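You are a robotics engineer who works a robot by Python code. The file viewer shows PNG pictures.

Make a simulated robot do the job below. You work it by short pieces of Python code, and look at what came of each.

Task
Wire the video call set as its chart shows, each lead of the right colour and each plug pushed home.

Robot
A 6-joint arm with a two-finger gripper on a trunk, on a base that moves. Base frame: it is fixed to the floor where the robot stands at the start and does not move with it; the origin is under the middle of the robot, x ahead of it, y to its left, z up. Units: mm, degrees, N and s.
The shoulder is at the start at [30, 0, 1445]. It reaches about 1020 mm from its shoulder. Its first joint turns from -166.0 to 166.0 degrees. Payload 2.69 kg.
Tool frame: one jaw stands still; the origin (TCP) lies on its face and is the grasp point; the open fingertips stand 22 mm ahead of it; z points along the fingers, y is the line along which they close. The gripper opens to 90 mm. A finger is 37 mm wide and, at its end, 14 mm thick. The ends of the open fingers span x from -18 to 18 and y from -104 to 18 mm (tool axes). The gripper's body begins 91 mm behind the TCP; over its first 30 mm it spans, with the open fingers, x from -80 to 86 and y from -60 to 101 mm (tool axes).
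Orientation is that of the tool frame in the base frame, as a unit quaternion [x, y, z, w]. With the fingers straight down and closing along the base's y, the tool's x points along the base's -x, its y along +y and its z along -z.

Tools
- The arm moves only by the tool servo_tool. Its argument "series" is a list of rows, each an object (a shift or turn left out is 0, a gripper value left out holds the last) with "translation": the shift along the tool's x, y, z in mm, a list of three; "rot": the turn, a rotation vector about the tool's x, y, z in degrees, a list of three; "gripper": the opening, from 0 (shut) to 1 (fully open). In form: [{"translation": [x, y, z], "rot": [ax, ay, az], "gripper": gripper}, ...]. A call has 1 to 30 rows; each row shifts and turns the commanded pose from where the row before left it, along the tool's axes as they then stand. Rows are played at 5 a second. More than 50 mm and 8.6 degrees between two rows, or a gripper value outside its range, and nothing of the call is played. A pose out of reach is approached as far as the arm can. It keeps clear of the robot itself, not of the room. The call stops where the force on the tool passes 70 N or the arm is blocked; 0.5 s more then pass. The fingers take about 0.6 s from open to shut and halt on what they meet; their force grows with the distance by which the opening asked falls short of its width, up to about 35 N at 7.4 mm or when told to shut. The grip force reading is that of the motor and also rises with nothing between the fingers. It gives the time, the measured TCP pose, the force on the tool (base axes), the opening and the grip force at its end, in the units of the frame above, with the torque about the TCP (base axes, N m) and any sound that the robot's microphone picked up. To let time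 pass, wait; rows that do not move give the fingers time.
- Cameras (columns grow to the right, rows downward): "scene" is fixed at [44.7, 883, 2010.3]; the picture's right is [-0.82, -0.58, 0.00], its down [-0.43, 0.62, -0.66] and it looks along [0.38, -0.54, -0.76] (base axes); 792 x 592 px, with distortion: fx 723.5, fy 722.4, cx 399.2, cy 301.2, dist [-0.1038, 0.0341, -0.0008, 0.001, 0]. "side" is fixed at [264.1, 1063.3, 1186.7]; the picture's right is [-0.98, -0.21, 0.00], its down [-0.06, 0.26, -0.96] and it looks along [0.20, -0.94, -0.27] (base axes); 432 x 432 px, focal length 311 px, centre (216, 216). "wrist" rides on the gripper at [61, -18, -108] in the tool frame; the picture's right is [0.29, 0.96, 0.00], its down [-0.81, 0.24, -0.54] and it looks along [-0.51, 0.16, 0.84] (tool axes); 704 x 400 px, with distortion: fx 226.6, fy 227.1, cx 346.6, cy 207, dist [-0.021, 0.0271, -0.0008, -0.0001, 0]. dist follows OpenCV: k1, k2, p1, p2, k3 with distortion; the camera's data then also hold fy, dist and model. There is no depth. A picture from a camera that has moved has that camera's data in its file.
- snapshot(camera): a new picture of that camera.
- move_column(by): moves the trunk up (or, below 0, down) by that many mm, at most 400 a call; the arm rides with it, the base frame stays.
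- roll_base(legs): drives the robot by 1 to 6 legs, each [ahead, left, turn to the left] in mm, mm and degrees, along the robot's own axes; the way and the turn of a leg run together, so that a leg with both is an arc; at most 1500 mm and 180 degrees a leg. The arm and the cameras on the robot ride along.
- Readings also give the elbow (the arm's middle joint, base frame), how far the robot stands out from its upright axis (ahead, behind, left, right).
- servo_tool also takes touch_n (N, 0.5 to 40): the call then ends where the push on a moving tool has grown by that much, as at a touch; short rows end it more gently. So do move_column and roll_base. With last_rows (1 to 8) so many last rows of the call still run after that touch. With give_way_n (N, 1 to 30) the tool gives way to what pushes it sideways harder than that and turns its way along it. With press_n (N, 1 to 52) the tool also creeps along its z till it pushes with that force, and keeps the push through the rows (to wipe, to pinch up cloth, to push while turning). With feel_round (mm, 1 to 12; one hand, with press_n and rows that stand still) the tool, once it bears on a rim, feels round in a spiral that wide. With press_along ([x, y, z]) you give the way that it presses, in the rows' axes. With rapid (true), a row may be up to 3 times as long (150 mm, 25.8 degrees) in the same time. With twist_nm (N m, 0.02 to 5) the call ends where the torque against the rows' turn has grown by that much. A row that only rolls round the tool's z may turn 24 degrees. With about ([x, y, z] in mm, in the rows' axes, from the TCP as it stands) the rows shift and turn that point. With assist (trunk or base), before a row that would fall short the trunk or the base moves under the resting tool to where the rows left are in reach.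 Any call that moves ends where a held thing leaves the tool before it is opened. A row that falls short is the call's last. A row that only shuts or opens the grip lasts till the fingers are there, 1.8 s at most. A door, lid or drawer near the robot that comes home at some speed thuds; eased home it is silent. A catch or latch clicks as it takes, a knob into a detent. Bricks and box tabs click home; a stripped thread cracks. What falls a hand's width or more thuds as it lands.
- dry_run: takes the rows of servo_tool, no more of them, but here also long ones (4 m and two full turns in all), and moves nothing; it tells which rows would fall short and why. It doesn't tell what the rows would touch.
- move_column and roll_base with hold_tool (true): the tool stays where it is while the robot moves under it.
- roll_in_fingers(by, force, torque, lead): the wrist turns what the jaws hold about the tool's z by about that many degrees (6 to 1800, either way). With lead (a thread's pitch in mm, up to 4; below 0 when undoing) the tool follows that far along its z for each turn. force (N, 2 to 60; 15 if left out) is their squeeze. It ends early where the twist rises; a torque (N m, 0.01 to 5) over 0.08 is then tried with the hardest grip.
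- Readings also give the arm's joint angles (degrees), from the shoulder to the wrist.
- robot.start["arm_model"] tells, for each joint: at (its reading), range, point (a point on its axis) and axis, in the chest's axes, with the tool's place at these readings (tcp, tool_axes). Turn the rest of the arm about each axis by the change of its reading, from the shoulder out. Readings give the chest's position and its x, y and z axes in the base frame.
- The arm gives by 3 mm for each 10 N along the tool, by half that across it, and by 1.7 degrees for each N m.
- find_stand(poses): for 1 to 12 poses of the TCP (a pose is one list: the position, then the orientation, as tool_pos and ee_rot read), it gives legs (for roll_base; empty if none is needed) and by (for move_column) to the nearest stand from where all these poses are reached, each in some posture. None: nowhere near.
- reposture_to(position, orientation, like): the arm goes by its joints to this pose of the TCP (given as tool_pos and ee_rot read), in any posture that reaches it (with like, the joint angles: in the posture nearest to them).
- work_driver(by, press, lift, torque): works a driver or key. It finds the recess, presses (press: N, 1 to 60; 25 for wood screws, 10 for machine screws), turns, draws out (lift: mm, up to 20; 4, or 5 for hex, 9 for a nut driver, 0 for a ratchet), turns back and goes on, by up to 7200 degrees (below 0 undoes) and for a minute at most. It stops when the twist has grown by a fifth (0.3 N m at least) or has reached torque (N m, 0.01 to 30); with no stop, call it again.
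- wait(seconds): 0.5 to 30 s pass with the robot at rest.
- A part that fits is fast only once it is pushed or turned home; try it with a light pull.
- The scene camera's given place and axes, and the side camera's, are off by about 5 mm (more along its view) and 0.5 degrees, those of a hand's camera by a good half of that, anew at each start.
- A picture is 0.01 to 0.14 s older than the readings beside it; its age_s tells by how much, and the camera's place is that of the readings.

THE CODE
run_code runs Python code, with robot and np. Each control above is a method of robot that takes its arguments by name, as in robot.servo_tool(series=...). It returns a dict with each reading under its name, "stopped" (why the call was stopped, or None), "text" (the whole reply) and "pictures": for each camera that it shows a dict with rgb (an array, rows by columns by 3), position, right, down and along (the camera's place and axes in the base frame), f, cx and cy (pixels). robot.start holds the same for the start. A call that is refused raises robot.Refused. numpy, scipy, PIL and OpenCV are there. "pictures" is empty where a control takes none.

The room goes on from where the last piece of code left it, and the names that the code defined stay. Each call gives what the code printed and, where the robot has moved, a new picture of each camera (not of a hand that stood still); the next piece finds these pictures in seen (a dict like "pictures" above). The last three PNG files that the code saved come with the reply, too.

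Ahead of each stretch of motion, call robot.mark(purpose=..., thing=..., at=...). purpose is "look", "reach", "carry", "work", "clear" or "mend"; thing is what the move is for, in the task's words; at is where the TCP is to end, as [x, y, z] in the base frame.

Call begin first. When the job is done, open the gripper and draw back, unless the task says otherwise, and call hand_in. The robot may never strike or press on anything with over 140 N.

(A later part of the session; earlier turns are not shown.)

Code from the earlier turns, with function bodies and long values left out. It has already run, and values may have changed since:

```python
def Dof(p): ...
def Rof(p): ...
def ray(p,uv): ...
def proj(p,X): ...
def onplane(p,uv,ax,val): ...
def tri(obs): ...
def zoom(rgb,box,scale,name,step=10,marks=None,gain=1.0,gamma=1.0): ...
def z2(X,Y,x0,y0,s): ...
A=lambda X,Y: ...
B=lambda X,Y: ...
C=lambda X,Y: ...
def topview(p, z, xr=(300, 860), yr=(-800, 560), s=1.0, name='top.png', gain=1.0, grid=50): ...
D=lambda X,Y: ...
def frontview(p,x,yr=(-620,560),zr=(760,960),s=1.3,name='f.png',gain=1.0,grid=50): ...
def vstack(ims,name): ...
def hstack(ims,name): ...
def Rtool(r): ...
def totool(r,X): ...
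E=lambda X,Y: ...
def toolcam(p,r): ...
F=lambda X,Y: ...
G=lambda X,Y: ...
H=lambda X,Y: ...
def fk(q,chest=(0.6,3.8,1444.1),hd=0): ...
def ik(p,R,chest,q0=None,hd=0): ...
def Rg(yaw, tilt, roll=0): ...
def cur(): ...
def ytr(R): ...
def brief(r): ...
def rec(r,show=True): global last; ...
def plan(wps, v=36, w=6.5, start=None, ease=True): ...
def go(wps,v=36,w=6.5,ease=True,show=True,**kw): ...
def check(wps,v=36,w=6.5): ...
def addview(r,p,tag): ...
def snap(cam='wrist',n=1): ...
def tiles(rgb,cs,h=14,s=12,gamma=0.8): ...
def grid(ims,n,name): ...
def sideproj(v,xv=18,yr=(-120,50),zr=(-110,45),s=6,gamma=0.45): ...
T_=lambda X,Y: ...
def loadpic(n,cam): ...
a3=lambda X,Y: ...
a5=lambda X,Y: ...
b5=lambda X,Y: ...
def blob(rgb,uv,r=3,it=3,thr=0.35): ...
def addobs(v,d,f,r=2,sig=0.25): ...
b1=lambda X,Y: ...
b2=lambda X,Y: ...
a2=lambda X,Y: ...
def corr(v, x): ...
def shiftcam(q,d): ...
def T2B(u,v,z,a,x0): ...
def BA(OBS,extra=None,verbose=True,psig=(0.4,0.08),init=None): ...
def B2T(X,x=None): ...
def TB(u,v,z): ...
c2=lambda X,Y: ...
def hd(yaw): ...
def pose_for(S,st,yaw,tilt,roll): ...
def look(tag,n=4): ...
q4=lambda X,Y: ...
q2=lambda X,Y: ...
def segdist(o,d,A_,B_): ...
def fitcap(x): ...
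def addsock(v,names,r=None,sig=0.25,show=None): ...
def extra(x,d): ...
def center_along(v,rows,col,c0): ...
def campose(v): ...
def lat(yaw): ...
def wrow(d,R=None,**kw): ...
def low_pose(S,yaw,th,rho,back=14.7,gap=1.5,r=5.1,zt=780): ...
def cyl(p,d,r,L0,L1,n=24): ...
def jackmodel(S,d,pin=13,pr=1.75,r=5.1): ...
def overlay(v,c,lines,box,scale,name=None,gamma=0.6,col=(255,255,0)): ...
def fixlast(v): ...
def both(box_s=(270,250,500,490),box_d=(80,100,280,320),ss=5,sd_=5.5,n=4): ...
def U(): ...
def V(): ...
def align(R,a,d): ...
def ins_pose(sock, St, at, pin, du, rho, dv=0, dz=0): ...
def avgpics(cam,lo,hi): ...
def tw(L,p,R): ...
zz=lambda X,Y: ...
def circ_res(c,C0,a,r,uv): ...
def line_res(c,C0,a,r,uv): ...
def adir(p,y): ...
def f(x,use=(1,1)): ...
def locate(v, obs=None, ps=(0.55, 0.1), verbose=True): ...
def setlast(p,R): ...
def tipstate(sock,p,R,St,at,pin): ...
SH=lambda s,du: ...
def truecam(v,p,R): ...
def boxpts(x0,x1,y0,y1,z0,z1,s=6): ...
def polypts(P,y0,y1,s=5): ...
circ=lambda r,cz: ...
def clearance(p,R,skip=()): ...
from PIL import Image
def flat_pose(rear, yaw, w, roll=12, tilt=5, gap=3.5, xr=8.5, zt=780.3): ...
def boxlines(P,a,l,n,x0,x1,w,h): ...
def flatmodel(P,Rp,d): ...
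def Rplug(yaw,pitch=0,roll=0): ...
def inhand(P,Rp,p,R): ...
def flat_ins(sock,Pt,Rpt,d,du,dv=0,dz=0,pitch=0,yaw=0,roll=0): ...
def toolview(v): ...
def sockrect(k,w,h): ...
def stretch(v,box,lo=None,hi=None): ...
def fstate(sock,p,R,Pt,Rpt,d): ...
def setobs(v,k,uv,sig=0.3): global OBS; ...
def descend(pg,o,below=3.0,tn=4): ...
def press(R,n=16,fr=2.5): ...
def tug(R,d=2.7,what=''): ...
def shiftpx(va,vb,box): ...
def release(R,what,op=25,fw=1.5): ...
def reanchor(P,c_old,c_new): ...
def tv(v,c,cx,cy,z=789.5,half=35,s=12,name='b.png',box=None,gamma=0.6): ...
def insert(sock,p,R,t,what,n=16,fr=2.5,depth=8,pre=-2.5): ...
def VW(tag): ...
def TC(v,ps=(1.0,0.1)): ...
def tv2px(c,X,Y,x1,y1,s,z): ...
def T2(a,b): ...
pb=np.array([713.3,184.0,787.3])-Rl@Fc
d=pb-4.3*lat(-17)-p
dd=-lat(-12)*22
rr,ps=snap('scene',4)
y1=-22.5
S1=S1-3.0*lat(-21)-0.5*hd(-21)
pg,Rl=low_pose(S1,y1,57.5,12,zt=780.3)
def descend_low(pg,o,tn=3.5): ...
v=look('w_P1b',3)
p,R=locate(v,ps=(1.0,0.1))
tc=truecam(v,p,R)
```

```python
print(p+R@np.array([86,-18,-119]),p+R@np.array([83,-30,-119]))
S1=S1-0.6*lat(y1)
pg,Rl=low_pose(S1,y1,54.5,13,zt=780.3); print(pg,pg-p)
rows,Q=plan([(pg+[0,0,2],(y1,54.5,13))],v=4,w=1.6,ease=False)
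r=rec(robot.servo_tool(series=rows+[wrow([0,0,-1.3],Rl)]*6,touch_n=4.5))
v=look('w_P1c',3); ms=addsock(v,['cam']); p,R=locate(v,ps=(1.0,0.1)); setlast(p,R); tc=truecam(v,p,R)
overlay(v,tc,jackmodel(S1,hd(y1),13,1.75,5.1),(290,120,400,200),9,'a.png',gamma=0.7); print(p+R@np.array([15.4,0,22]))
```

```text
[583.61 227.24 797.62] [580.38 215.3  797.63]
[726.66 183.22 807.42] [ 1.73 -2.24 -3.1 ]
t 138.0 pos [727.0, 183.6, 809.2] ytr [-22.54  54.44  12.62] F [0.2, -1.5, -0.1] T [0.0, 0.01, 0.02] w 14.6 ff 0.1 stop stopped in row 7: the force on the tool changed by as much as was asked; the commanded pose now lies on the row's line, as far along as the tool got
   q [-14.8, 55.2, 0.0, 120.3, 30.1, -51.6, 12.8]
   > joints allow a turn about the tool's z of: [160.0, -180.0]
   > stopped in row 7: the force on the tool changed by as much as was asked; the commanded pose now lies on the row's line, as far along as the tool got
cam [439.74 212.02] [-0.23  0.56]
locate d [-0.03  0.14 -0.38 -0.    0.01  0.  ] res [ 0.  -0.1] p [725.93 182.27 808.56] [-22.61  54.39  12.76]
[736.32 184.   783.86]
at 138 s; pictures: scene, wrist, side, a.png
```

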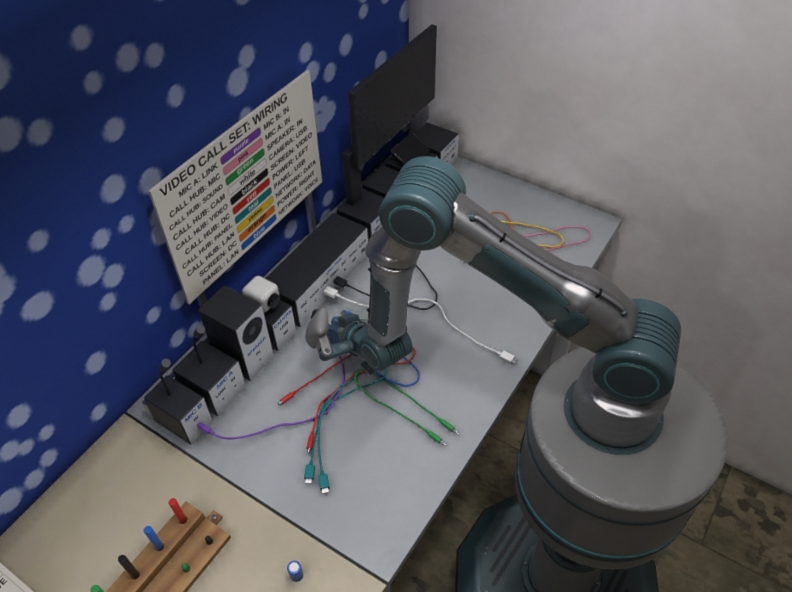

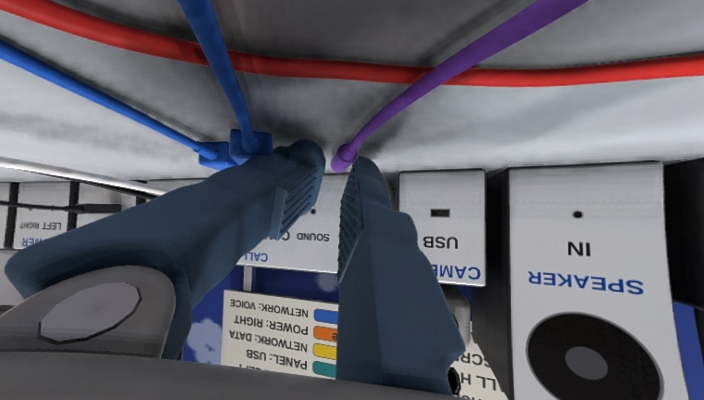

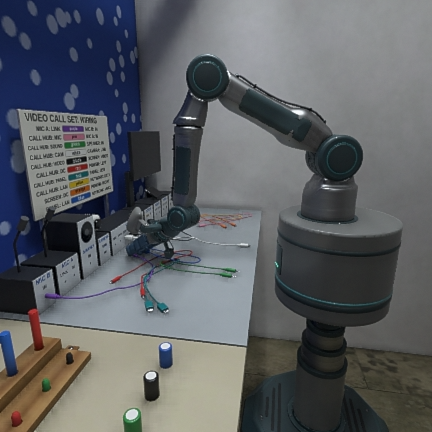

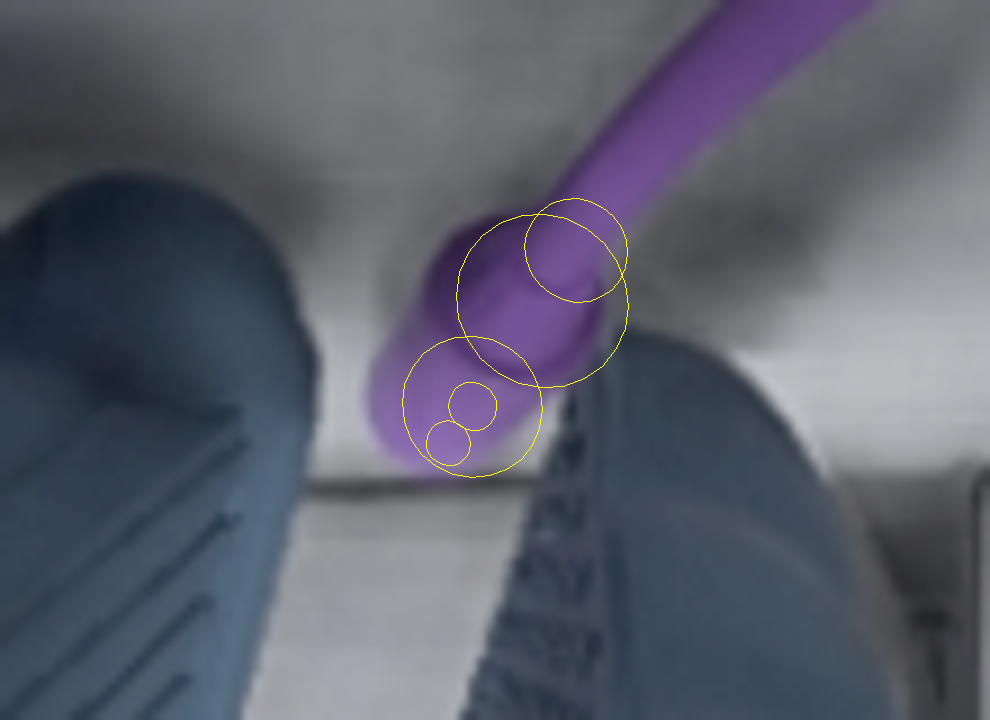

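```python
robot.mark(purpose='mend',thing='blue plug that blocks the purple plug',at=p.tolist())
r=rec(robot.servo_tool(series=[wrow([0,0,1.0],R,gripper=21/90),{'gripper':27/90},{'gripper':15/90}]))
v=look('w_P1d',3); ms=addsock(v,['cam']); p,R=locate(v,ps=(1.0,0.1)); setlast(p,R); tc=truecam(v,p,R)
S1=S1-1.8*lat(y1)
overlay(v,tc,jackmodel(S1,hd(y1),13,1.75,5.1),(190,110,400,200),6,'a.png',gamma=0.7); print(p+R@np.array([15.4,0,22]))
```

```text
t 139.1 pos [726.6, 183.4, 809.1] ytr [-22.56  54.61  13.07] F [0.0, -0.1, 0.3] T [0.01, 0.02, 0.01] w 14.6 ff 0.1 stop None
   q [-14.7, 55.1, 0.0, 120.4, 29.8, -51.9, 13.2]
   > mean force: [0.03, 0.26, -0.04]
   > joints allow a turn about the tool's z of: [160.0, -180.0]
cam [439.18 211.13] [ 0.65 -0.63]
locate d [ 0.08 -0.4   0.43  0.   -0.01 -0.01] res [-0.1  0.1] p [727.75 182.44 809.62] [-22.63  54.56  13.03]
[738.25 184.24 784.97]
at 139 s; pictures: scene, wrist, side, a.png
```

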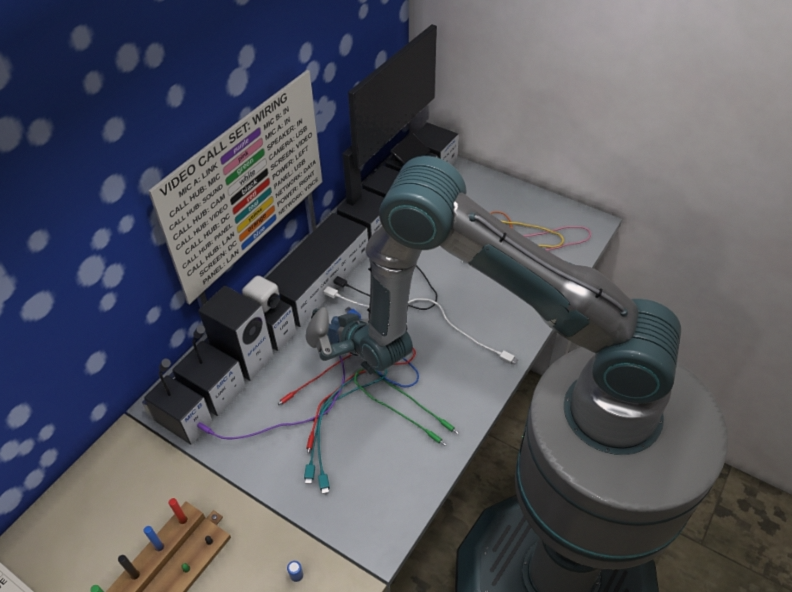

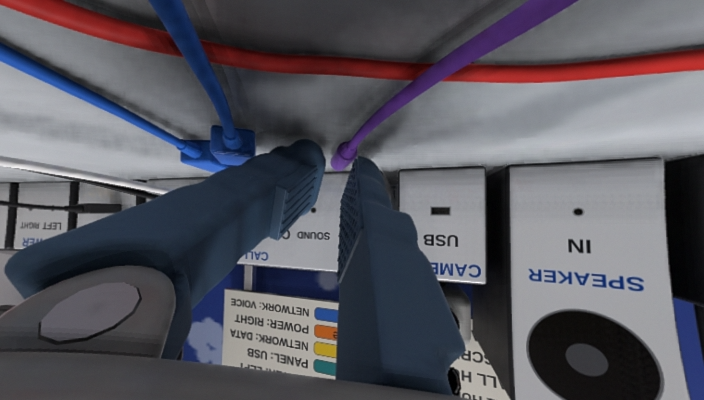

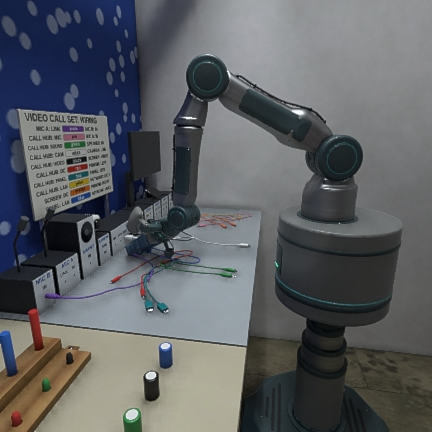

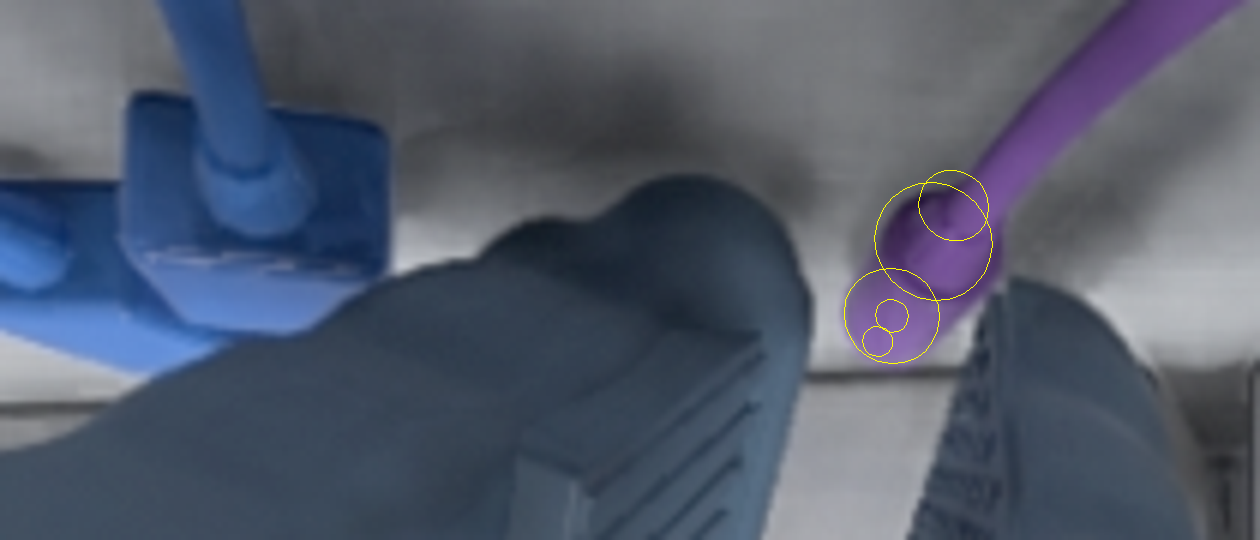

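```python
S1=S1+0.8*lat(y1); y1=-23
pg,Rl=low_pose(S1,y1,54.5,13,gap=2.0,zt=780.3); print(pg,pg-p)
robot.mark(purpose='reach',thing='loose purple plug',at=pg.tolist())
d=pg-p
r=rec(robot.servo_tool(series=[wrow([d[0],d[1],-0.5],R)]+[wrow([0,0,-1.2],R)]*6,touch_n=4.5))
v=look('w_P1e',3); ms=addsock(v,['cam']); p,R=locate(v,ps=(1.0,0.1)); setlast(p,R); tc=truecam(v,p,R)
overlay(v,tc,jackmodel(S1,hd(y1),13,1.75,5.1),(290,120,400,200),9,'a.png',gamma=0.7); print(p+R@np.array([15.4,0,22]))
```

```text
[726.56 182.92 807.42] [-1.19  0.49 -2.2 ]
t 141.1 pos [726.3, 184.3, 804.6] ytr [-22.53  54.55  12.9 ] F [1.1, 0.7, 2.3] T [-0.06, 0.04, -0.02] w 14.3 ff 0.0 stop stopped in row 7: the force on the tool changed by as much as was asked; the commanded pose now lies on the row's line, as far along as the tool got
   q [-14.8, 55.7, 0.0, 120.3, 29.8, -52.4, 13.4]
   > joints allow a turn about the tool's z of: [160.0, -180.0]
   > stopped in row 7: the force on the tool changed by as much as was asked; the commanded pose now lies on the row's line, as far along as the tool got
cam [437.49 216.4 ] [ 1.9  -0.46]
locate d [ 0.2  -1.2   0.34  0.   -0.01 -0.04] res [-0.2  0.1] p [724.85 182.33 805.57] [-22.65  54.66  12.88]
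[735.36 184.05 780.92]
at 141 s; pictures: scene, wrist, side, a.png
```

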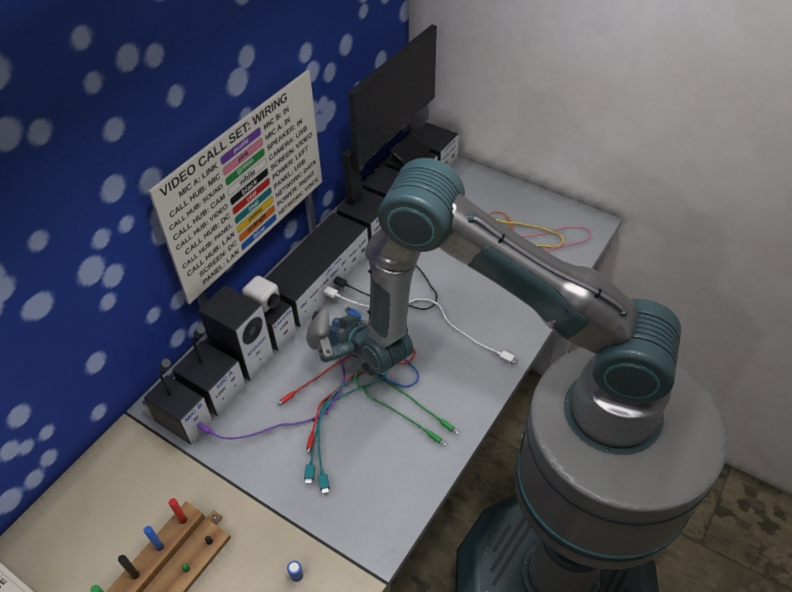

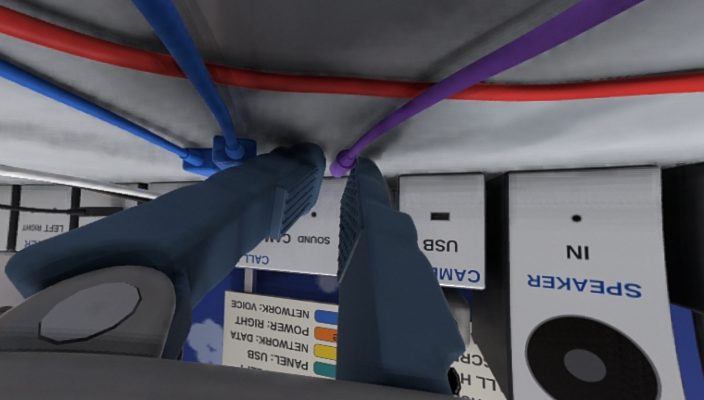

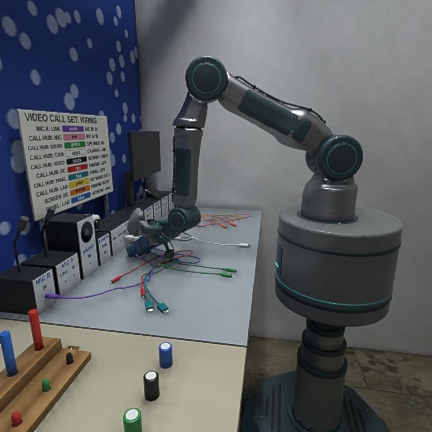

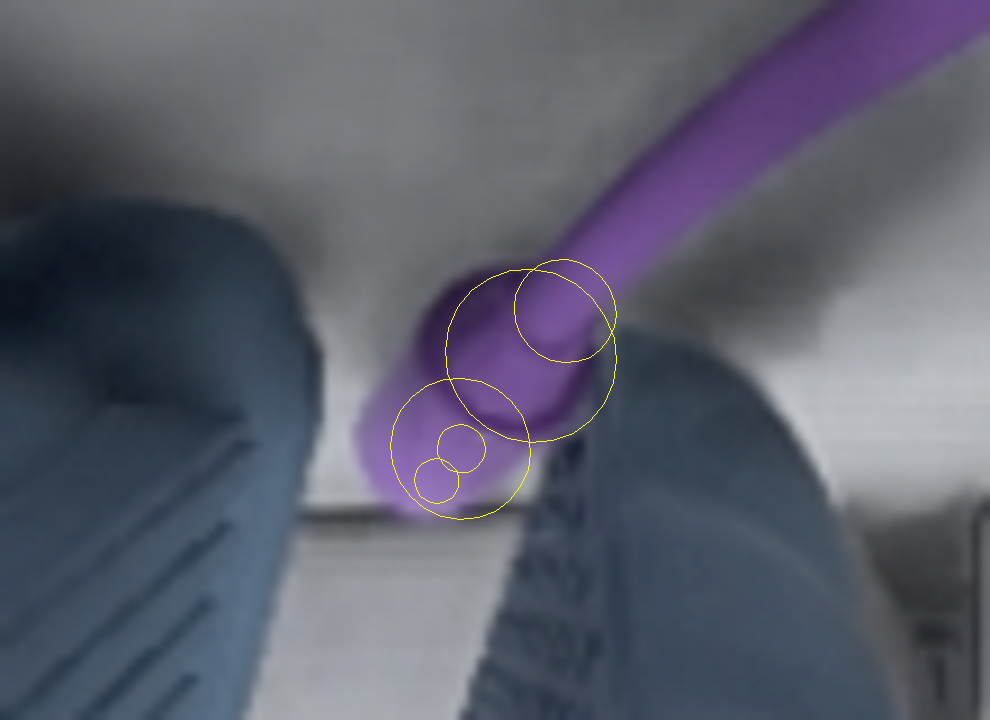

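```python
r=rec(robot.servo_tool(series=[wrow([0,0,-1.2],R),{'gripper':0},{}]))
v=look('w_P1f',4); ms=addsock(v,['cam']); p,R=locate(v,ps=(1.0,0.1)); setlast(p,R); tc=truecam(v,p,R)
at=adir(55.5,-4); St=np.array([17,-5.85,6.6])+28*at
overlay(v,toolview(v),jackmodel(St,at,13,1.75,5.1),(290,120,400,200),9,'a.png',gamma=0.7); print(p+R@np.array([15.4,0,22]), R.T@(S1-28*hd(y1)-p))
```

```text
t 142.2 pos [726.8, 182.8, 805.3] ytr [-22.72  54.23  13.05] F [0.8, 0.0, 2.0] T [-0.02, 0.01, 0.02] w 6.5 ff 35.0 stop None
   q [-14.7, 55.7, 0.0, 120.2, 29.5, -51.8, 13.6]
   > mean force: [0.39, 0.19, 2.28]
   > joints allow a turn about the tool's z of: [160.0, -180.0]
cam [438.19 217.75] [ 0.75 -0.7 ]
locate d [ 0.08 -0.48  0.48  0.   -0.02 -0.02] res [-0.1  0.1] p [725.26 182.65 804.44] [-22.63  54.26  13.27]
[735.68 184.61 779.76] [17.66 -5.67  6.48]
at 142 s; pictures: scene, wrist, side, a.png
```

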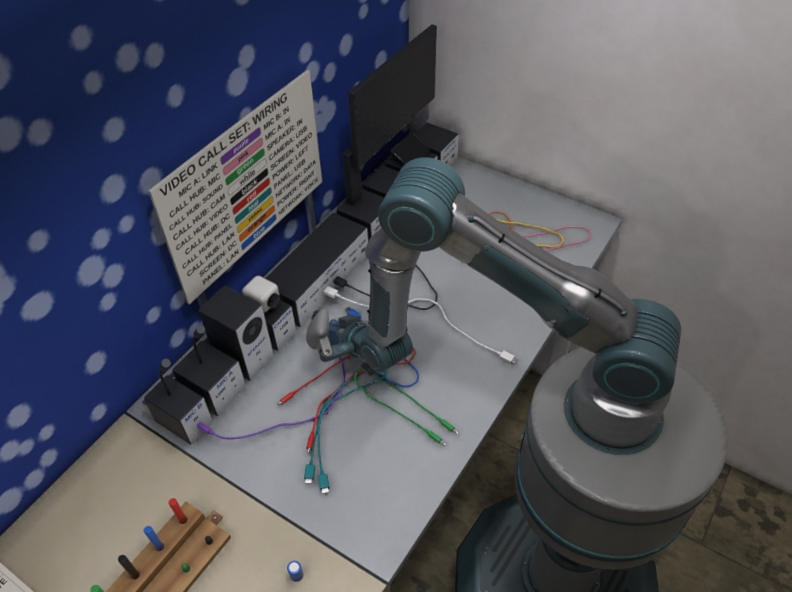

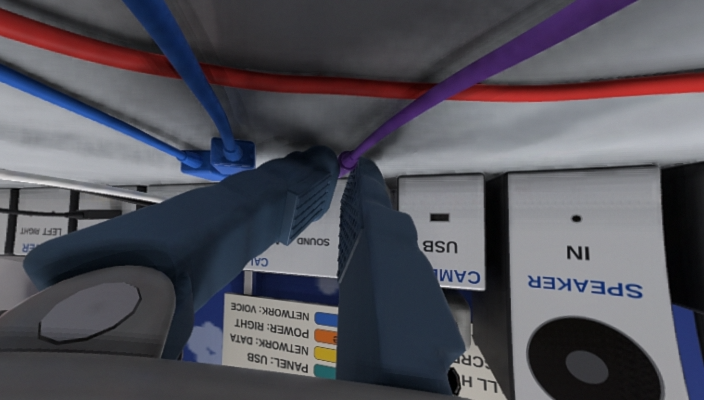

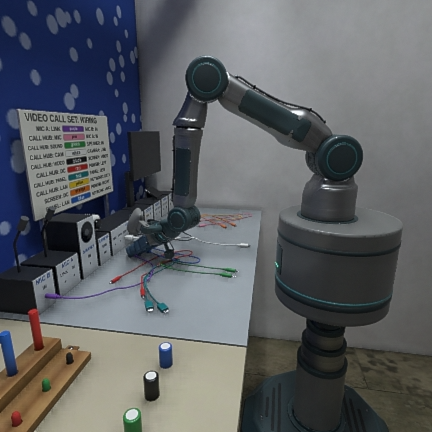

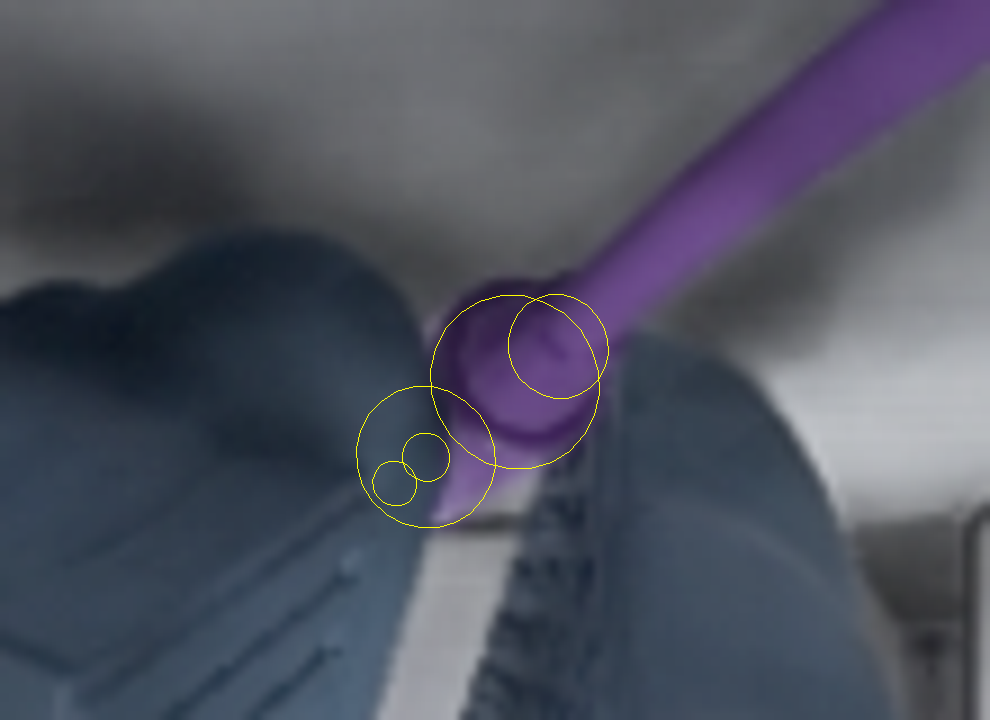

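```python
p,R=cur()
wps=[(p+[-3,2,22],None),((660,225,862),(-15,54.5,12)),((560,290,866),(0,54.5,10)),((485,360,868),(10,54.5,10)),((445,440,872),(15,54.5,10))]
check(wps,v=28)
rows,Q=plan(wps,v=28); print(robot.dry_run(series=rows)['text'])
```

```text
0 [724.14 183.4  817.85 -22.63  54.26  13.27] [-15.41  53.88   0.   121.19  30.48 -51.07  13.16] 0.0
1 [712.48 191.03 839.96 -21.76  54.3   13.11] [-16.55  50.31   0.   124.27  31.09 -50.68  12.61] 0.0
2 [692.51 203.95 852.57 -19.3   54.4   12.7 ] [-18.25  47.87   0.   128.06  30.07 -51.85  13.01] 0.0
3 [670.8  218.   860.21 -16.44  54.48  12.23] [-20.17  46.16   0.   131.71  28.74 -53.53  13.66] 0.0
4 [648.22 232.49 862.86 -13.37  54.5   11.74] [-22.27  45.3    0.   135.05  27.27 -55.66  14.51] 0.0
5 [625.25 246.62 864.05  -9.95  54.5   11.15] [-24.41  44.79   0.   138.27  25.62 -58.01  15.22] 0.0
6 [602.3  260.81 864.84  -6.38  54.5   10.58] [-26.69  44.5    0.   141.27  24.08 -60.43  15.79] 0.0
7 [579.74 275.61 865.45  -2.9   54.5   10.15] [-29.28  44.41   0.   143.96  22.95 -62.79  16.37] 0.0
8 [557.98 291.57 866.06   0.28  54.5   10.  ] [-32.31  44.46   0.   146.22  22.48 -64.9   17.17] 0.0
9 [536.8  308.3  866.6    3.19  54.5   10.  ] [-36.33  44.65   0.   147.    24.1  -65.34  17.47] 6.0
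10 [516.27 325.81 867.03   5.94  54.5   10.  ] [-41.06  44.86   0.   147.    27.04 -64.9   17.47] 13.9
11 [497.17 344.87 867.52   8.43  54.5   10.  ] [-45.93  44.96   0.   147.    29.97 -64.55  17.65] 18.1
12 [480.7  366.22 868.23  10.55  54.5   10.  ] [-50.53  44.82   0.   147.    32.3  -64.25  18.02] 17.7
13 [466.71 389.27 869.26  12.33  54.5   10.  ] [-54.54  44.42   0.   147.    33.75 -63.94  18.48] 13.3
14 [454.9  413.5  870.52  13.81  54.5   10.  ] [-57.89  43.85   0.   147.    34.31 -63.69  19.03] 5.7
15 [447.56 432.33 871.57  14.7   54.5   10.  ] [-60.15  43.38   0.   146.61  34.82 -63.15  19.15] 0.0
16 [445.  440.  872.   15.   54.5  10. ] [-61.2   43.23   0.   145.92  35.75 -62.39  18.72] 0.0
would fall short: row 10, 11, 12 (row 10: joint 3 at its end (1 is at the shoulder); short by 16.0 mm and 2.0 degrees; another posture of the arm reaches the last pose; with assist the robot looks for a place from which the rows are in reach)
at 142 s; pictures: scene, wrist, side
```

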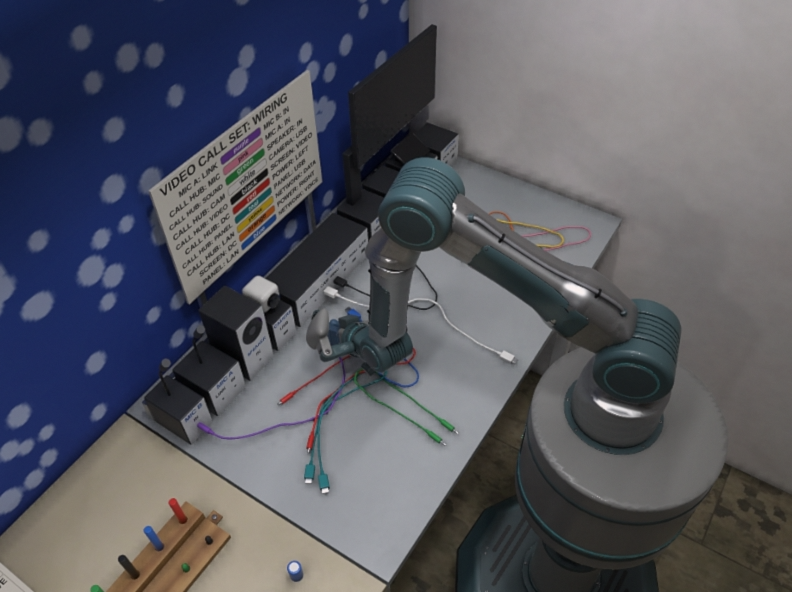

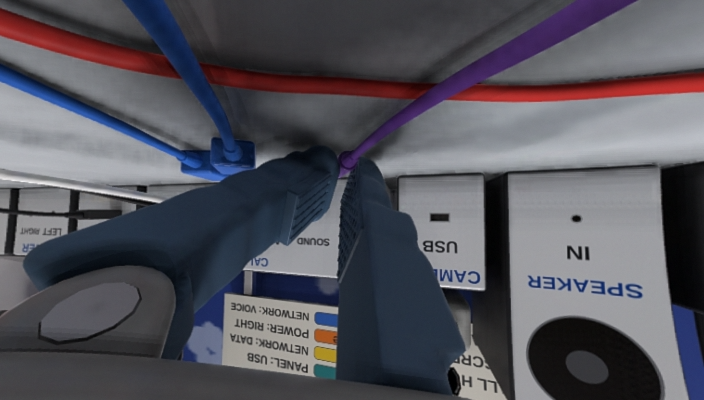

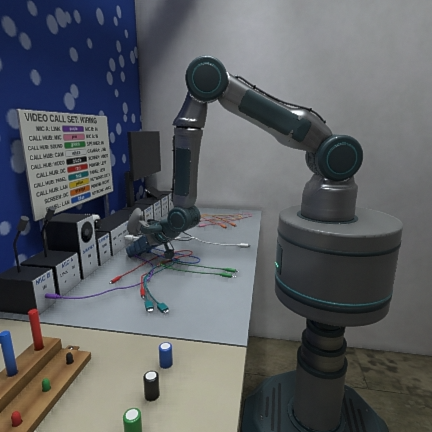

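```python
wps=[(p+[-3,2,22],None),((660,225,862),(-20,52,12)),((565,290,866),(-17,47,10)),((495,360,868),(-14,45,10)),((455,440,872),(-10,45,10))]
check(wps,v=28)
rows,Q=plan(wps,v=28); print(robot.dry_run(series=rows)['text'])
```

```text
0 [724.18 183.38 817.6  -22.63  54.26  13.27] [-15.41  53.92   0.   121.17  30.47 -51.08  13.17] 0.0
1 [712.96 190.67 839.5  -22.32  54.03  13.13] [-16.63  50.3    0.   124.01  31.8  -50.21  12.42] 0.0
2 [693.42 203.23 852.09 -21.44  53.33  12.72] [-18.69  47.58   0.   127.27  32.93 -50.    12.27] 0.0
3 [672.2  216.98 859.84 -20.49  52.5   12.26] [-21.1   45.47   0.   130.28  34.17 -49.94  12.35] 0.0
4 [650.22 231.41 862.75 -19.66  51.55  11.78] [-23.86  44.09   0.   132.88  35.71 -50.02  12.68] 0.0
5 [627.95 245.7  863.99 -18.96  50.34  11.19] [-26.84  42.9    0.   135.15  37.63 -49.68  12.88] 0.0
6 [605.77 260.16 864.81 -18.3   49.04  10.61] [-30.03  41.78   0.   137.13  39.85 -49.05  13.01] 0.0
7 [584.02 275.27 865.44 -17.65  47.84  10.16] [-33.48  40.8    0.   138.81  42.27 -48.36  13.24] 0.0
8 [563.14 291.54 866.06 -16.93  46.93  10.  ] [-37.21  40.05   0.   140.16  44.78 -47.89  13.77] 0.0
9 [542.96 308.7  866.61 -16.2   46.2   10.  ] [-41.16  39.46   0.   141.15  47.48 -47.44  14.34] 0.0
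10 [523.55 326.7  867.06 -15.45  45.54  10.  ] [-45.28  38.98   0.   141.7   50.56 -46.82  14.59] 0.0
11 [505.57 346.14 867.56 -14.62  45.1   10.  ] [-49.49  38.66   0.   141.68  54.02 -46.16  14.36] 0.0
12 [489.97 367.51 868.28 -13.65  45.    10.  ] [-53.67  38.57   0.   140.98  57.84 -45.62  13.46] 0.0
13 [476.47 390.27 869.3  -12.55  45.    10.  ] [-57.53  38.57   0.   139.7   61.72 -45.02  11.87] 0.0
14 [464.9  414.06 870.54 -11.35  45.    10.  ] [-60.97  38.66   0.   137.93  65.52 -44.36   9.66] 0.0
15 [457.58 432.5  871.57 -10.39  45.    10.  ] [-63.22  38.8    0.   136.3   68.27 -43.87   7.65] 0.0
16 [455. 440. 872. -10.  45.  10.] [-64.04  38.88   0.   135.58  69.33 -43.67   6.76] 0.0
every row is in reach
at 142 s; pictures: scene, wrist, side
```

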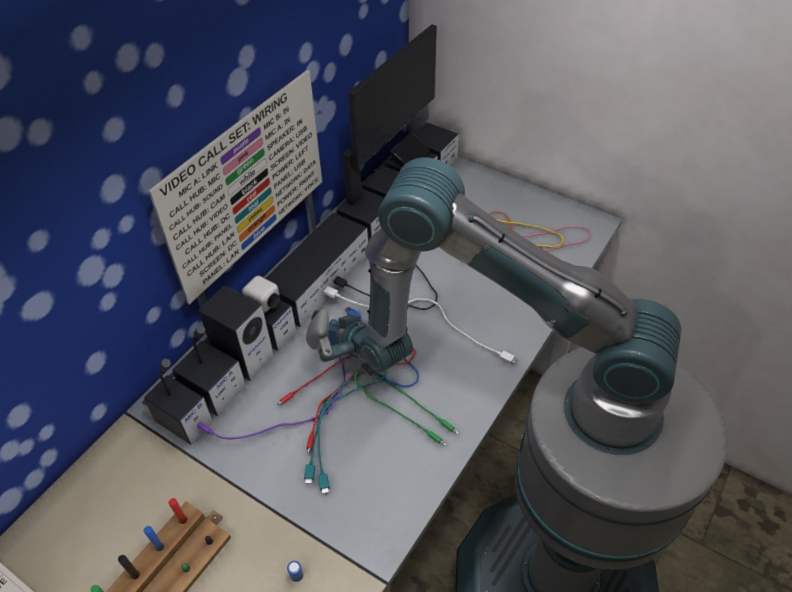

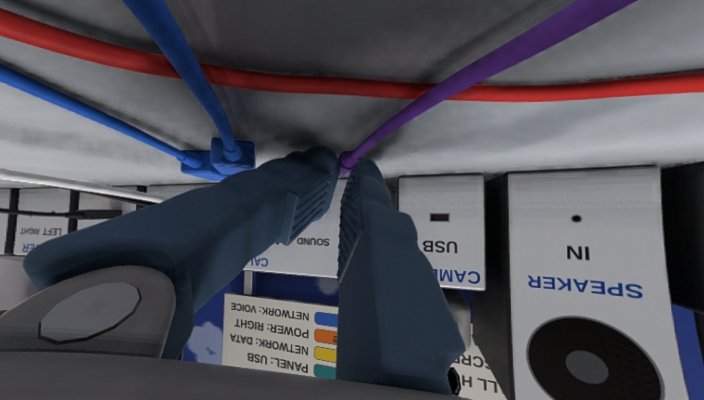

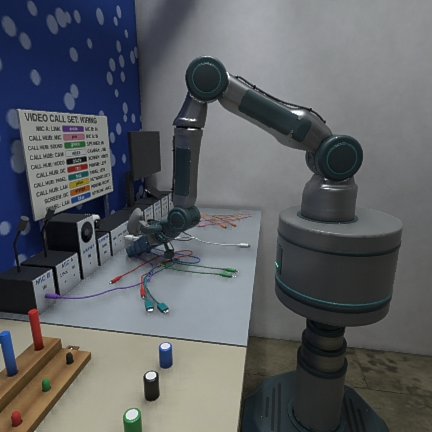

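```python
robot.mark(purpose='carry',thing='purple plug round the other leads to MIC A: LINK',at=[495,360,868])
r=go(wps[:4],v=26)
v=look('w_P1g',3)
overlay(v,toolview(v),jackmodel(St,at,13,1.75,5.1),(290,120,400,200),9,'a.png',gamma=0.7)
rr,ps=snap('scene',4); zoom(ps['rgb'],(180,300,480,520),5,'b.png',step=20)
```

```text
t 143.2 pos [722.5, 186.1, 823.0] ytr [-22.72  54.23  13.05] F [-0.1, 0.0, 0.2] T [-0.01, 0.01, -0.02] w 0.0 ff 23.4 stop stopped in row 3: the held thing left the tool; the commanded pose is now the measured one
   q [-15.2, 52.9, 0.0, 122.0, 30.4, -51.0, 13.0]
   > joints allow a turn about the tool's z of: [160.0, -180.0]
   > stopped in row 3: the held thing left the tool; the commanded pose is now the measured one
   rows 15 err [ 227.5 -173.9  -45. ] [-8.72  9.23  3.05]
at 143 s; pictures: scene, wrist, side, a.png, b.png
```

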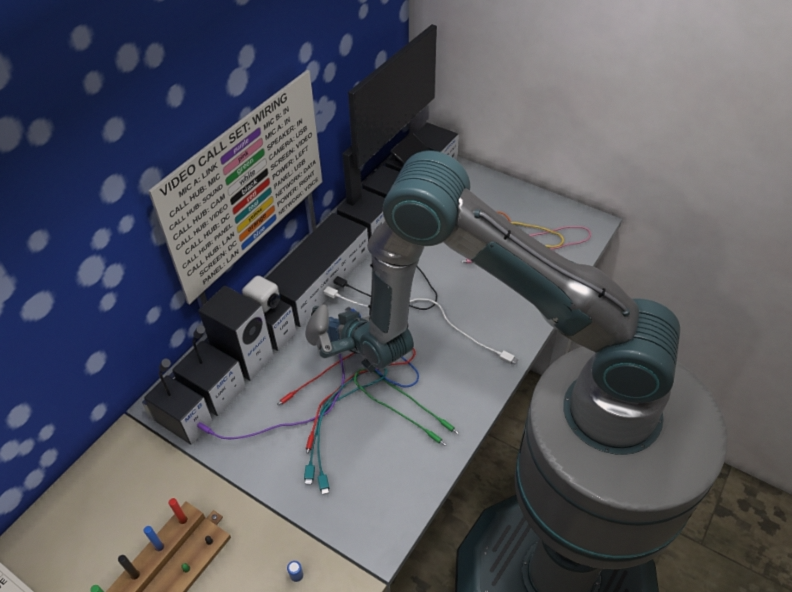

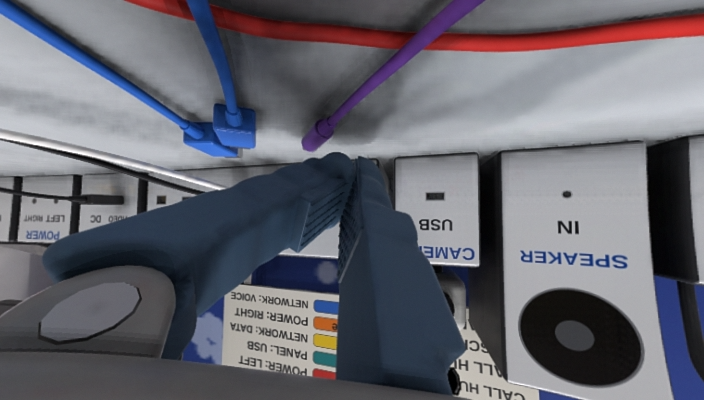

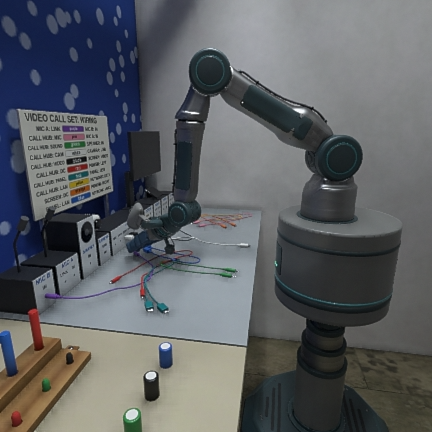

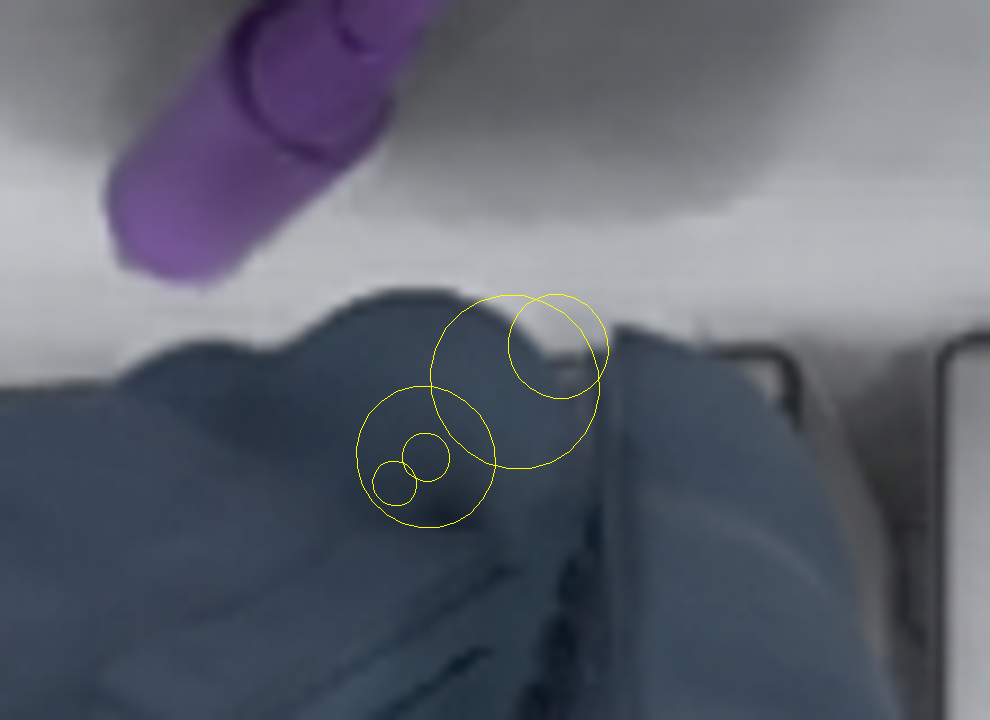

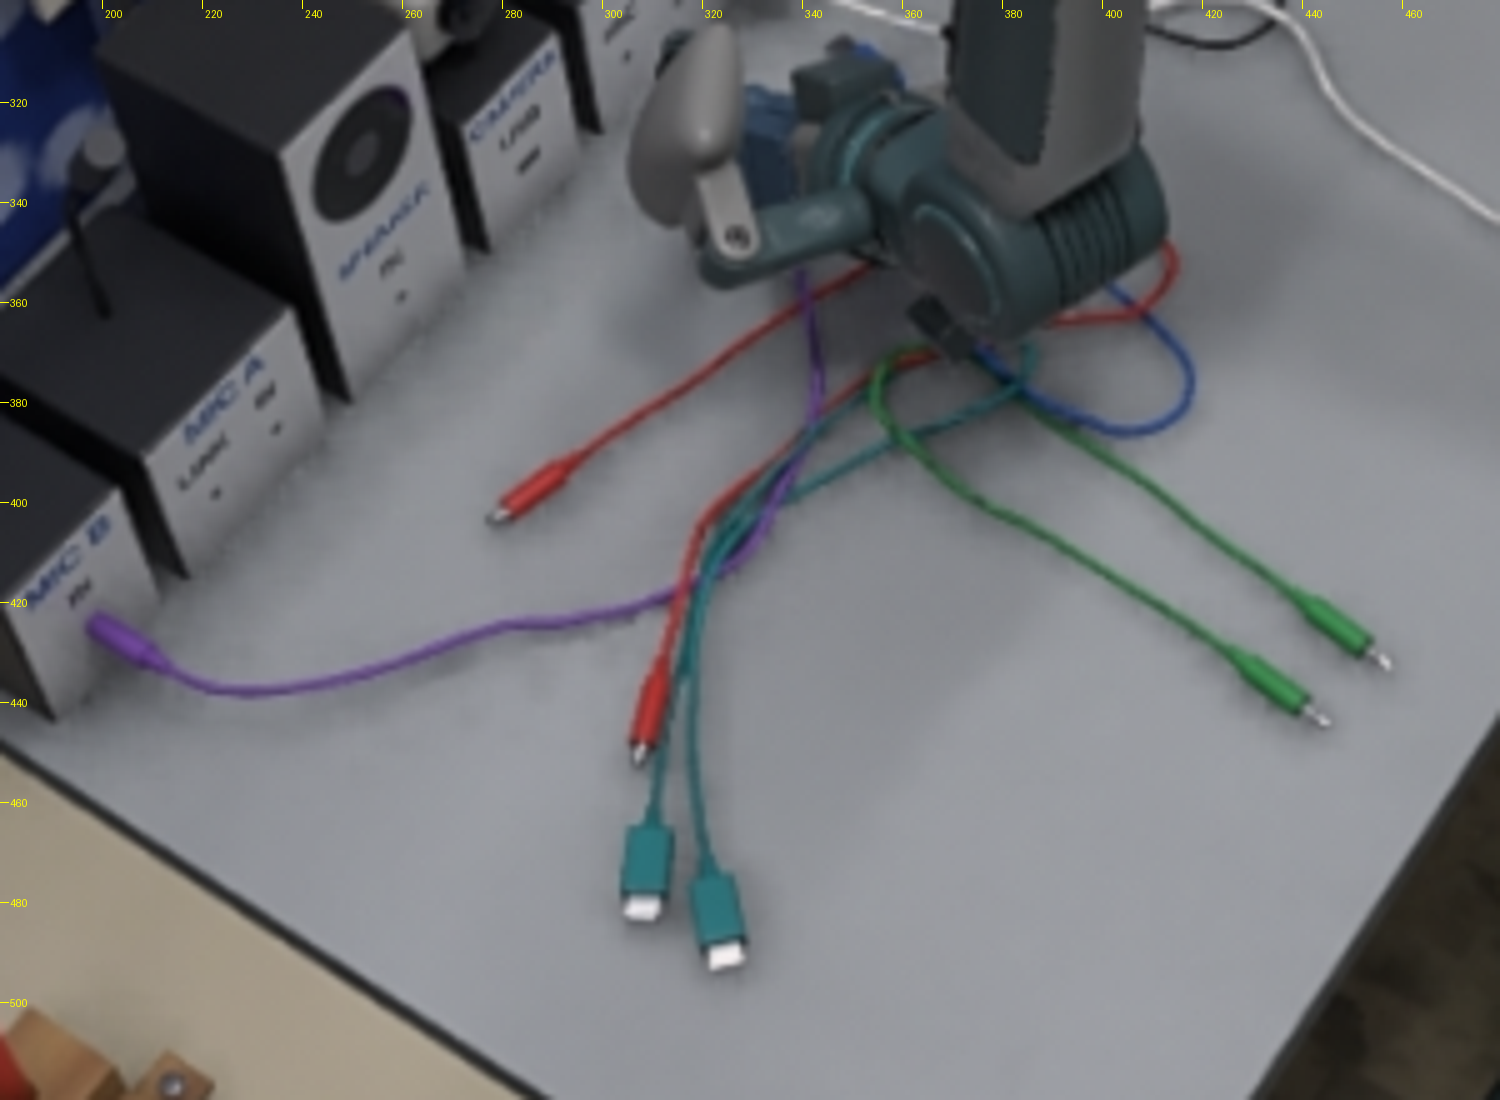

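```python
tvw=toolview(v)
for nm,uv in [('fixed body corner',(358.3,155.8)),('fixed pad corner',(355,158.3))]:
    print(nm,[onplane(tvw,uv,2,z).round(1) for z in (18,20,22)])
for tag in ['touch3_p2','grip3_p2','w_P1e','w_P1f']:
    w=VW(tag); pp,RR=campose(w); print(tag,pp,w['tool_pos'],ytr(RR),w['width'])
ims=[]
for tag in ['touch3_p2','grip3_p2','lift3_p2','w_P1e','w_P1f','w_P1a']:
    w=VW(tag); ims.append(overlay(w,w,[],(295,125,385,190),6,gamma=0.6))
im=Image.new('RGB',(540*3,390*2))
for i,x in enumerate(ims): im.paste(x,(540*(i%3),390*(i//3)))
im.save('a.png')
```

```text
fixed body corner [array([18.2,  0.6, 18. ]), array([17.6,  1. , 20. ]), array([16.9,  1.3, 22. ])]
fixed pad corner [array([16.3, -0.7, 18. ]), array([15.6, -0.4, 20. ]), array([14.9, -0.1, 22. ])]
touch3_p2 [702.04 262.97 804.28] [702.9 263.9 804.8] [ 6.47 57.57 12.08] 14.5
grip3_p2 [702.2  261.54 803.77] [702.9 262.5 803.7] [ 6.34 57.49 12.  ] 7.8
w_P1e [724.67 183.62 805.21] [726.3 184.3 804.6] [-22.61  54.65  12.88] 14.3
w_P1f [725.19 183.16 803.92] [726.8 182.8 805.3] [-22.62  54.25  13.26] 6.5
at 143 s; pictures: a.png
```

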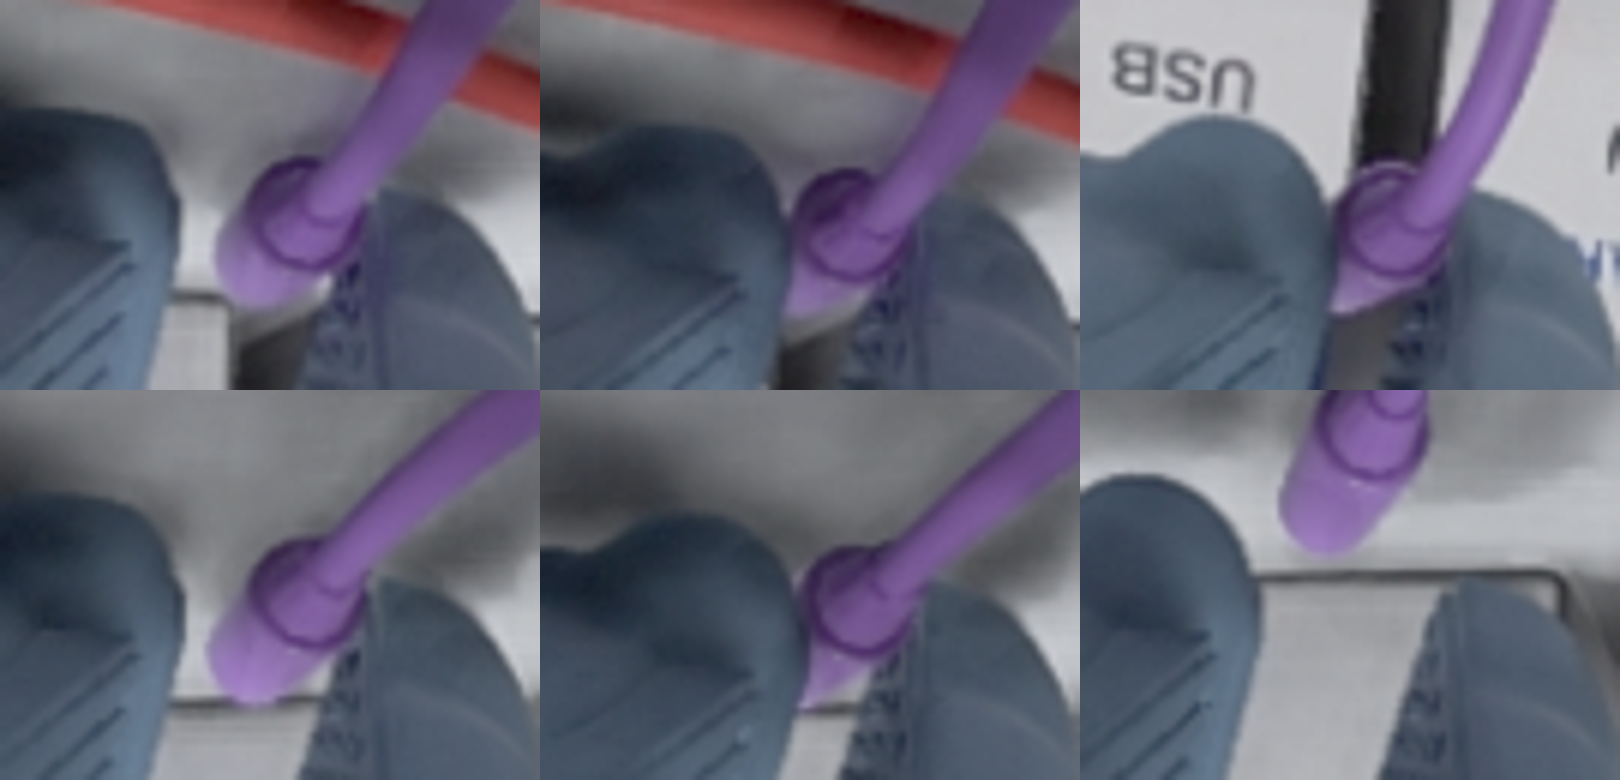

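```python
v=look('w_P1h',5); ms=addsock(v,['cam','spk']); p,R=locate(v,ps=(1.0,0.1)); setlast(p,R); tc=truecam(v,p,R)
a_=onplane(tc,(324,127.3),2,785.4); b_=onplane(tc,(309.3,142.8),2,785.4); print(a_,b_,np.linalg.norm(b_-a_),np.degrees(np.arctan2(*(b_-a_)[1::-1])))
yy=np.degrees(np.arctan2(*(b_-a_)[1::-1]))
overlay(v,tc,jackmodel(a_+28*hd(yy),hd(yy),13,1.75,5.1),(280,100,360,170),12,'a.png',gamma=0.7)
```

```text
cam [433.18 195.2 ] [1.33 0.68]
spk [562.7  193.01] [3.78 0.99]
locate d [ 1.72 -0.65 -0.68 -0.03  0.02 -0.06] res [ 0.5  0.2 -0.7 -0.4] p [722.9  185.62 821.38] [-22.82  54.18  13.2 ]
[712.81 174.71 785.4 ] [734.67 157.51 785.4 ] 27.815136508478634 -38.2042824504861
at 143 s; pictures: a.png
```

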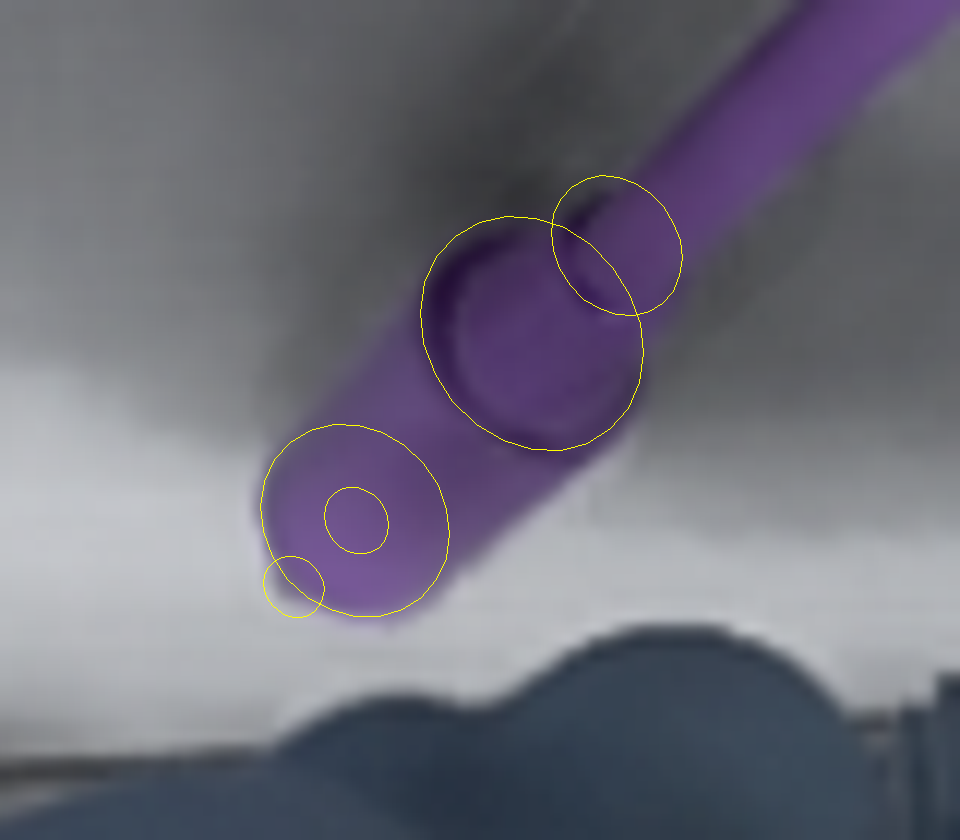

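```python
zoom(v['rgb'],(170,85,350,175),8,'a.png',gamma=0.7)
print([onplane(tc,uv,2,780.3).round(1) for uv in [(214,103.5),(256,109)]])
topview(tc,786,xr=(640,780),yr=(90,230),s=6,name='b.png',grid=10)
```

```text
[array([688.1, 129.8, 780.3]), array([696.8, 145.6, 780.3])]
at 143 s; pictures: a.png, b.png
```

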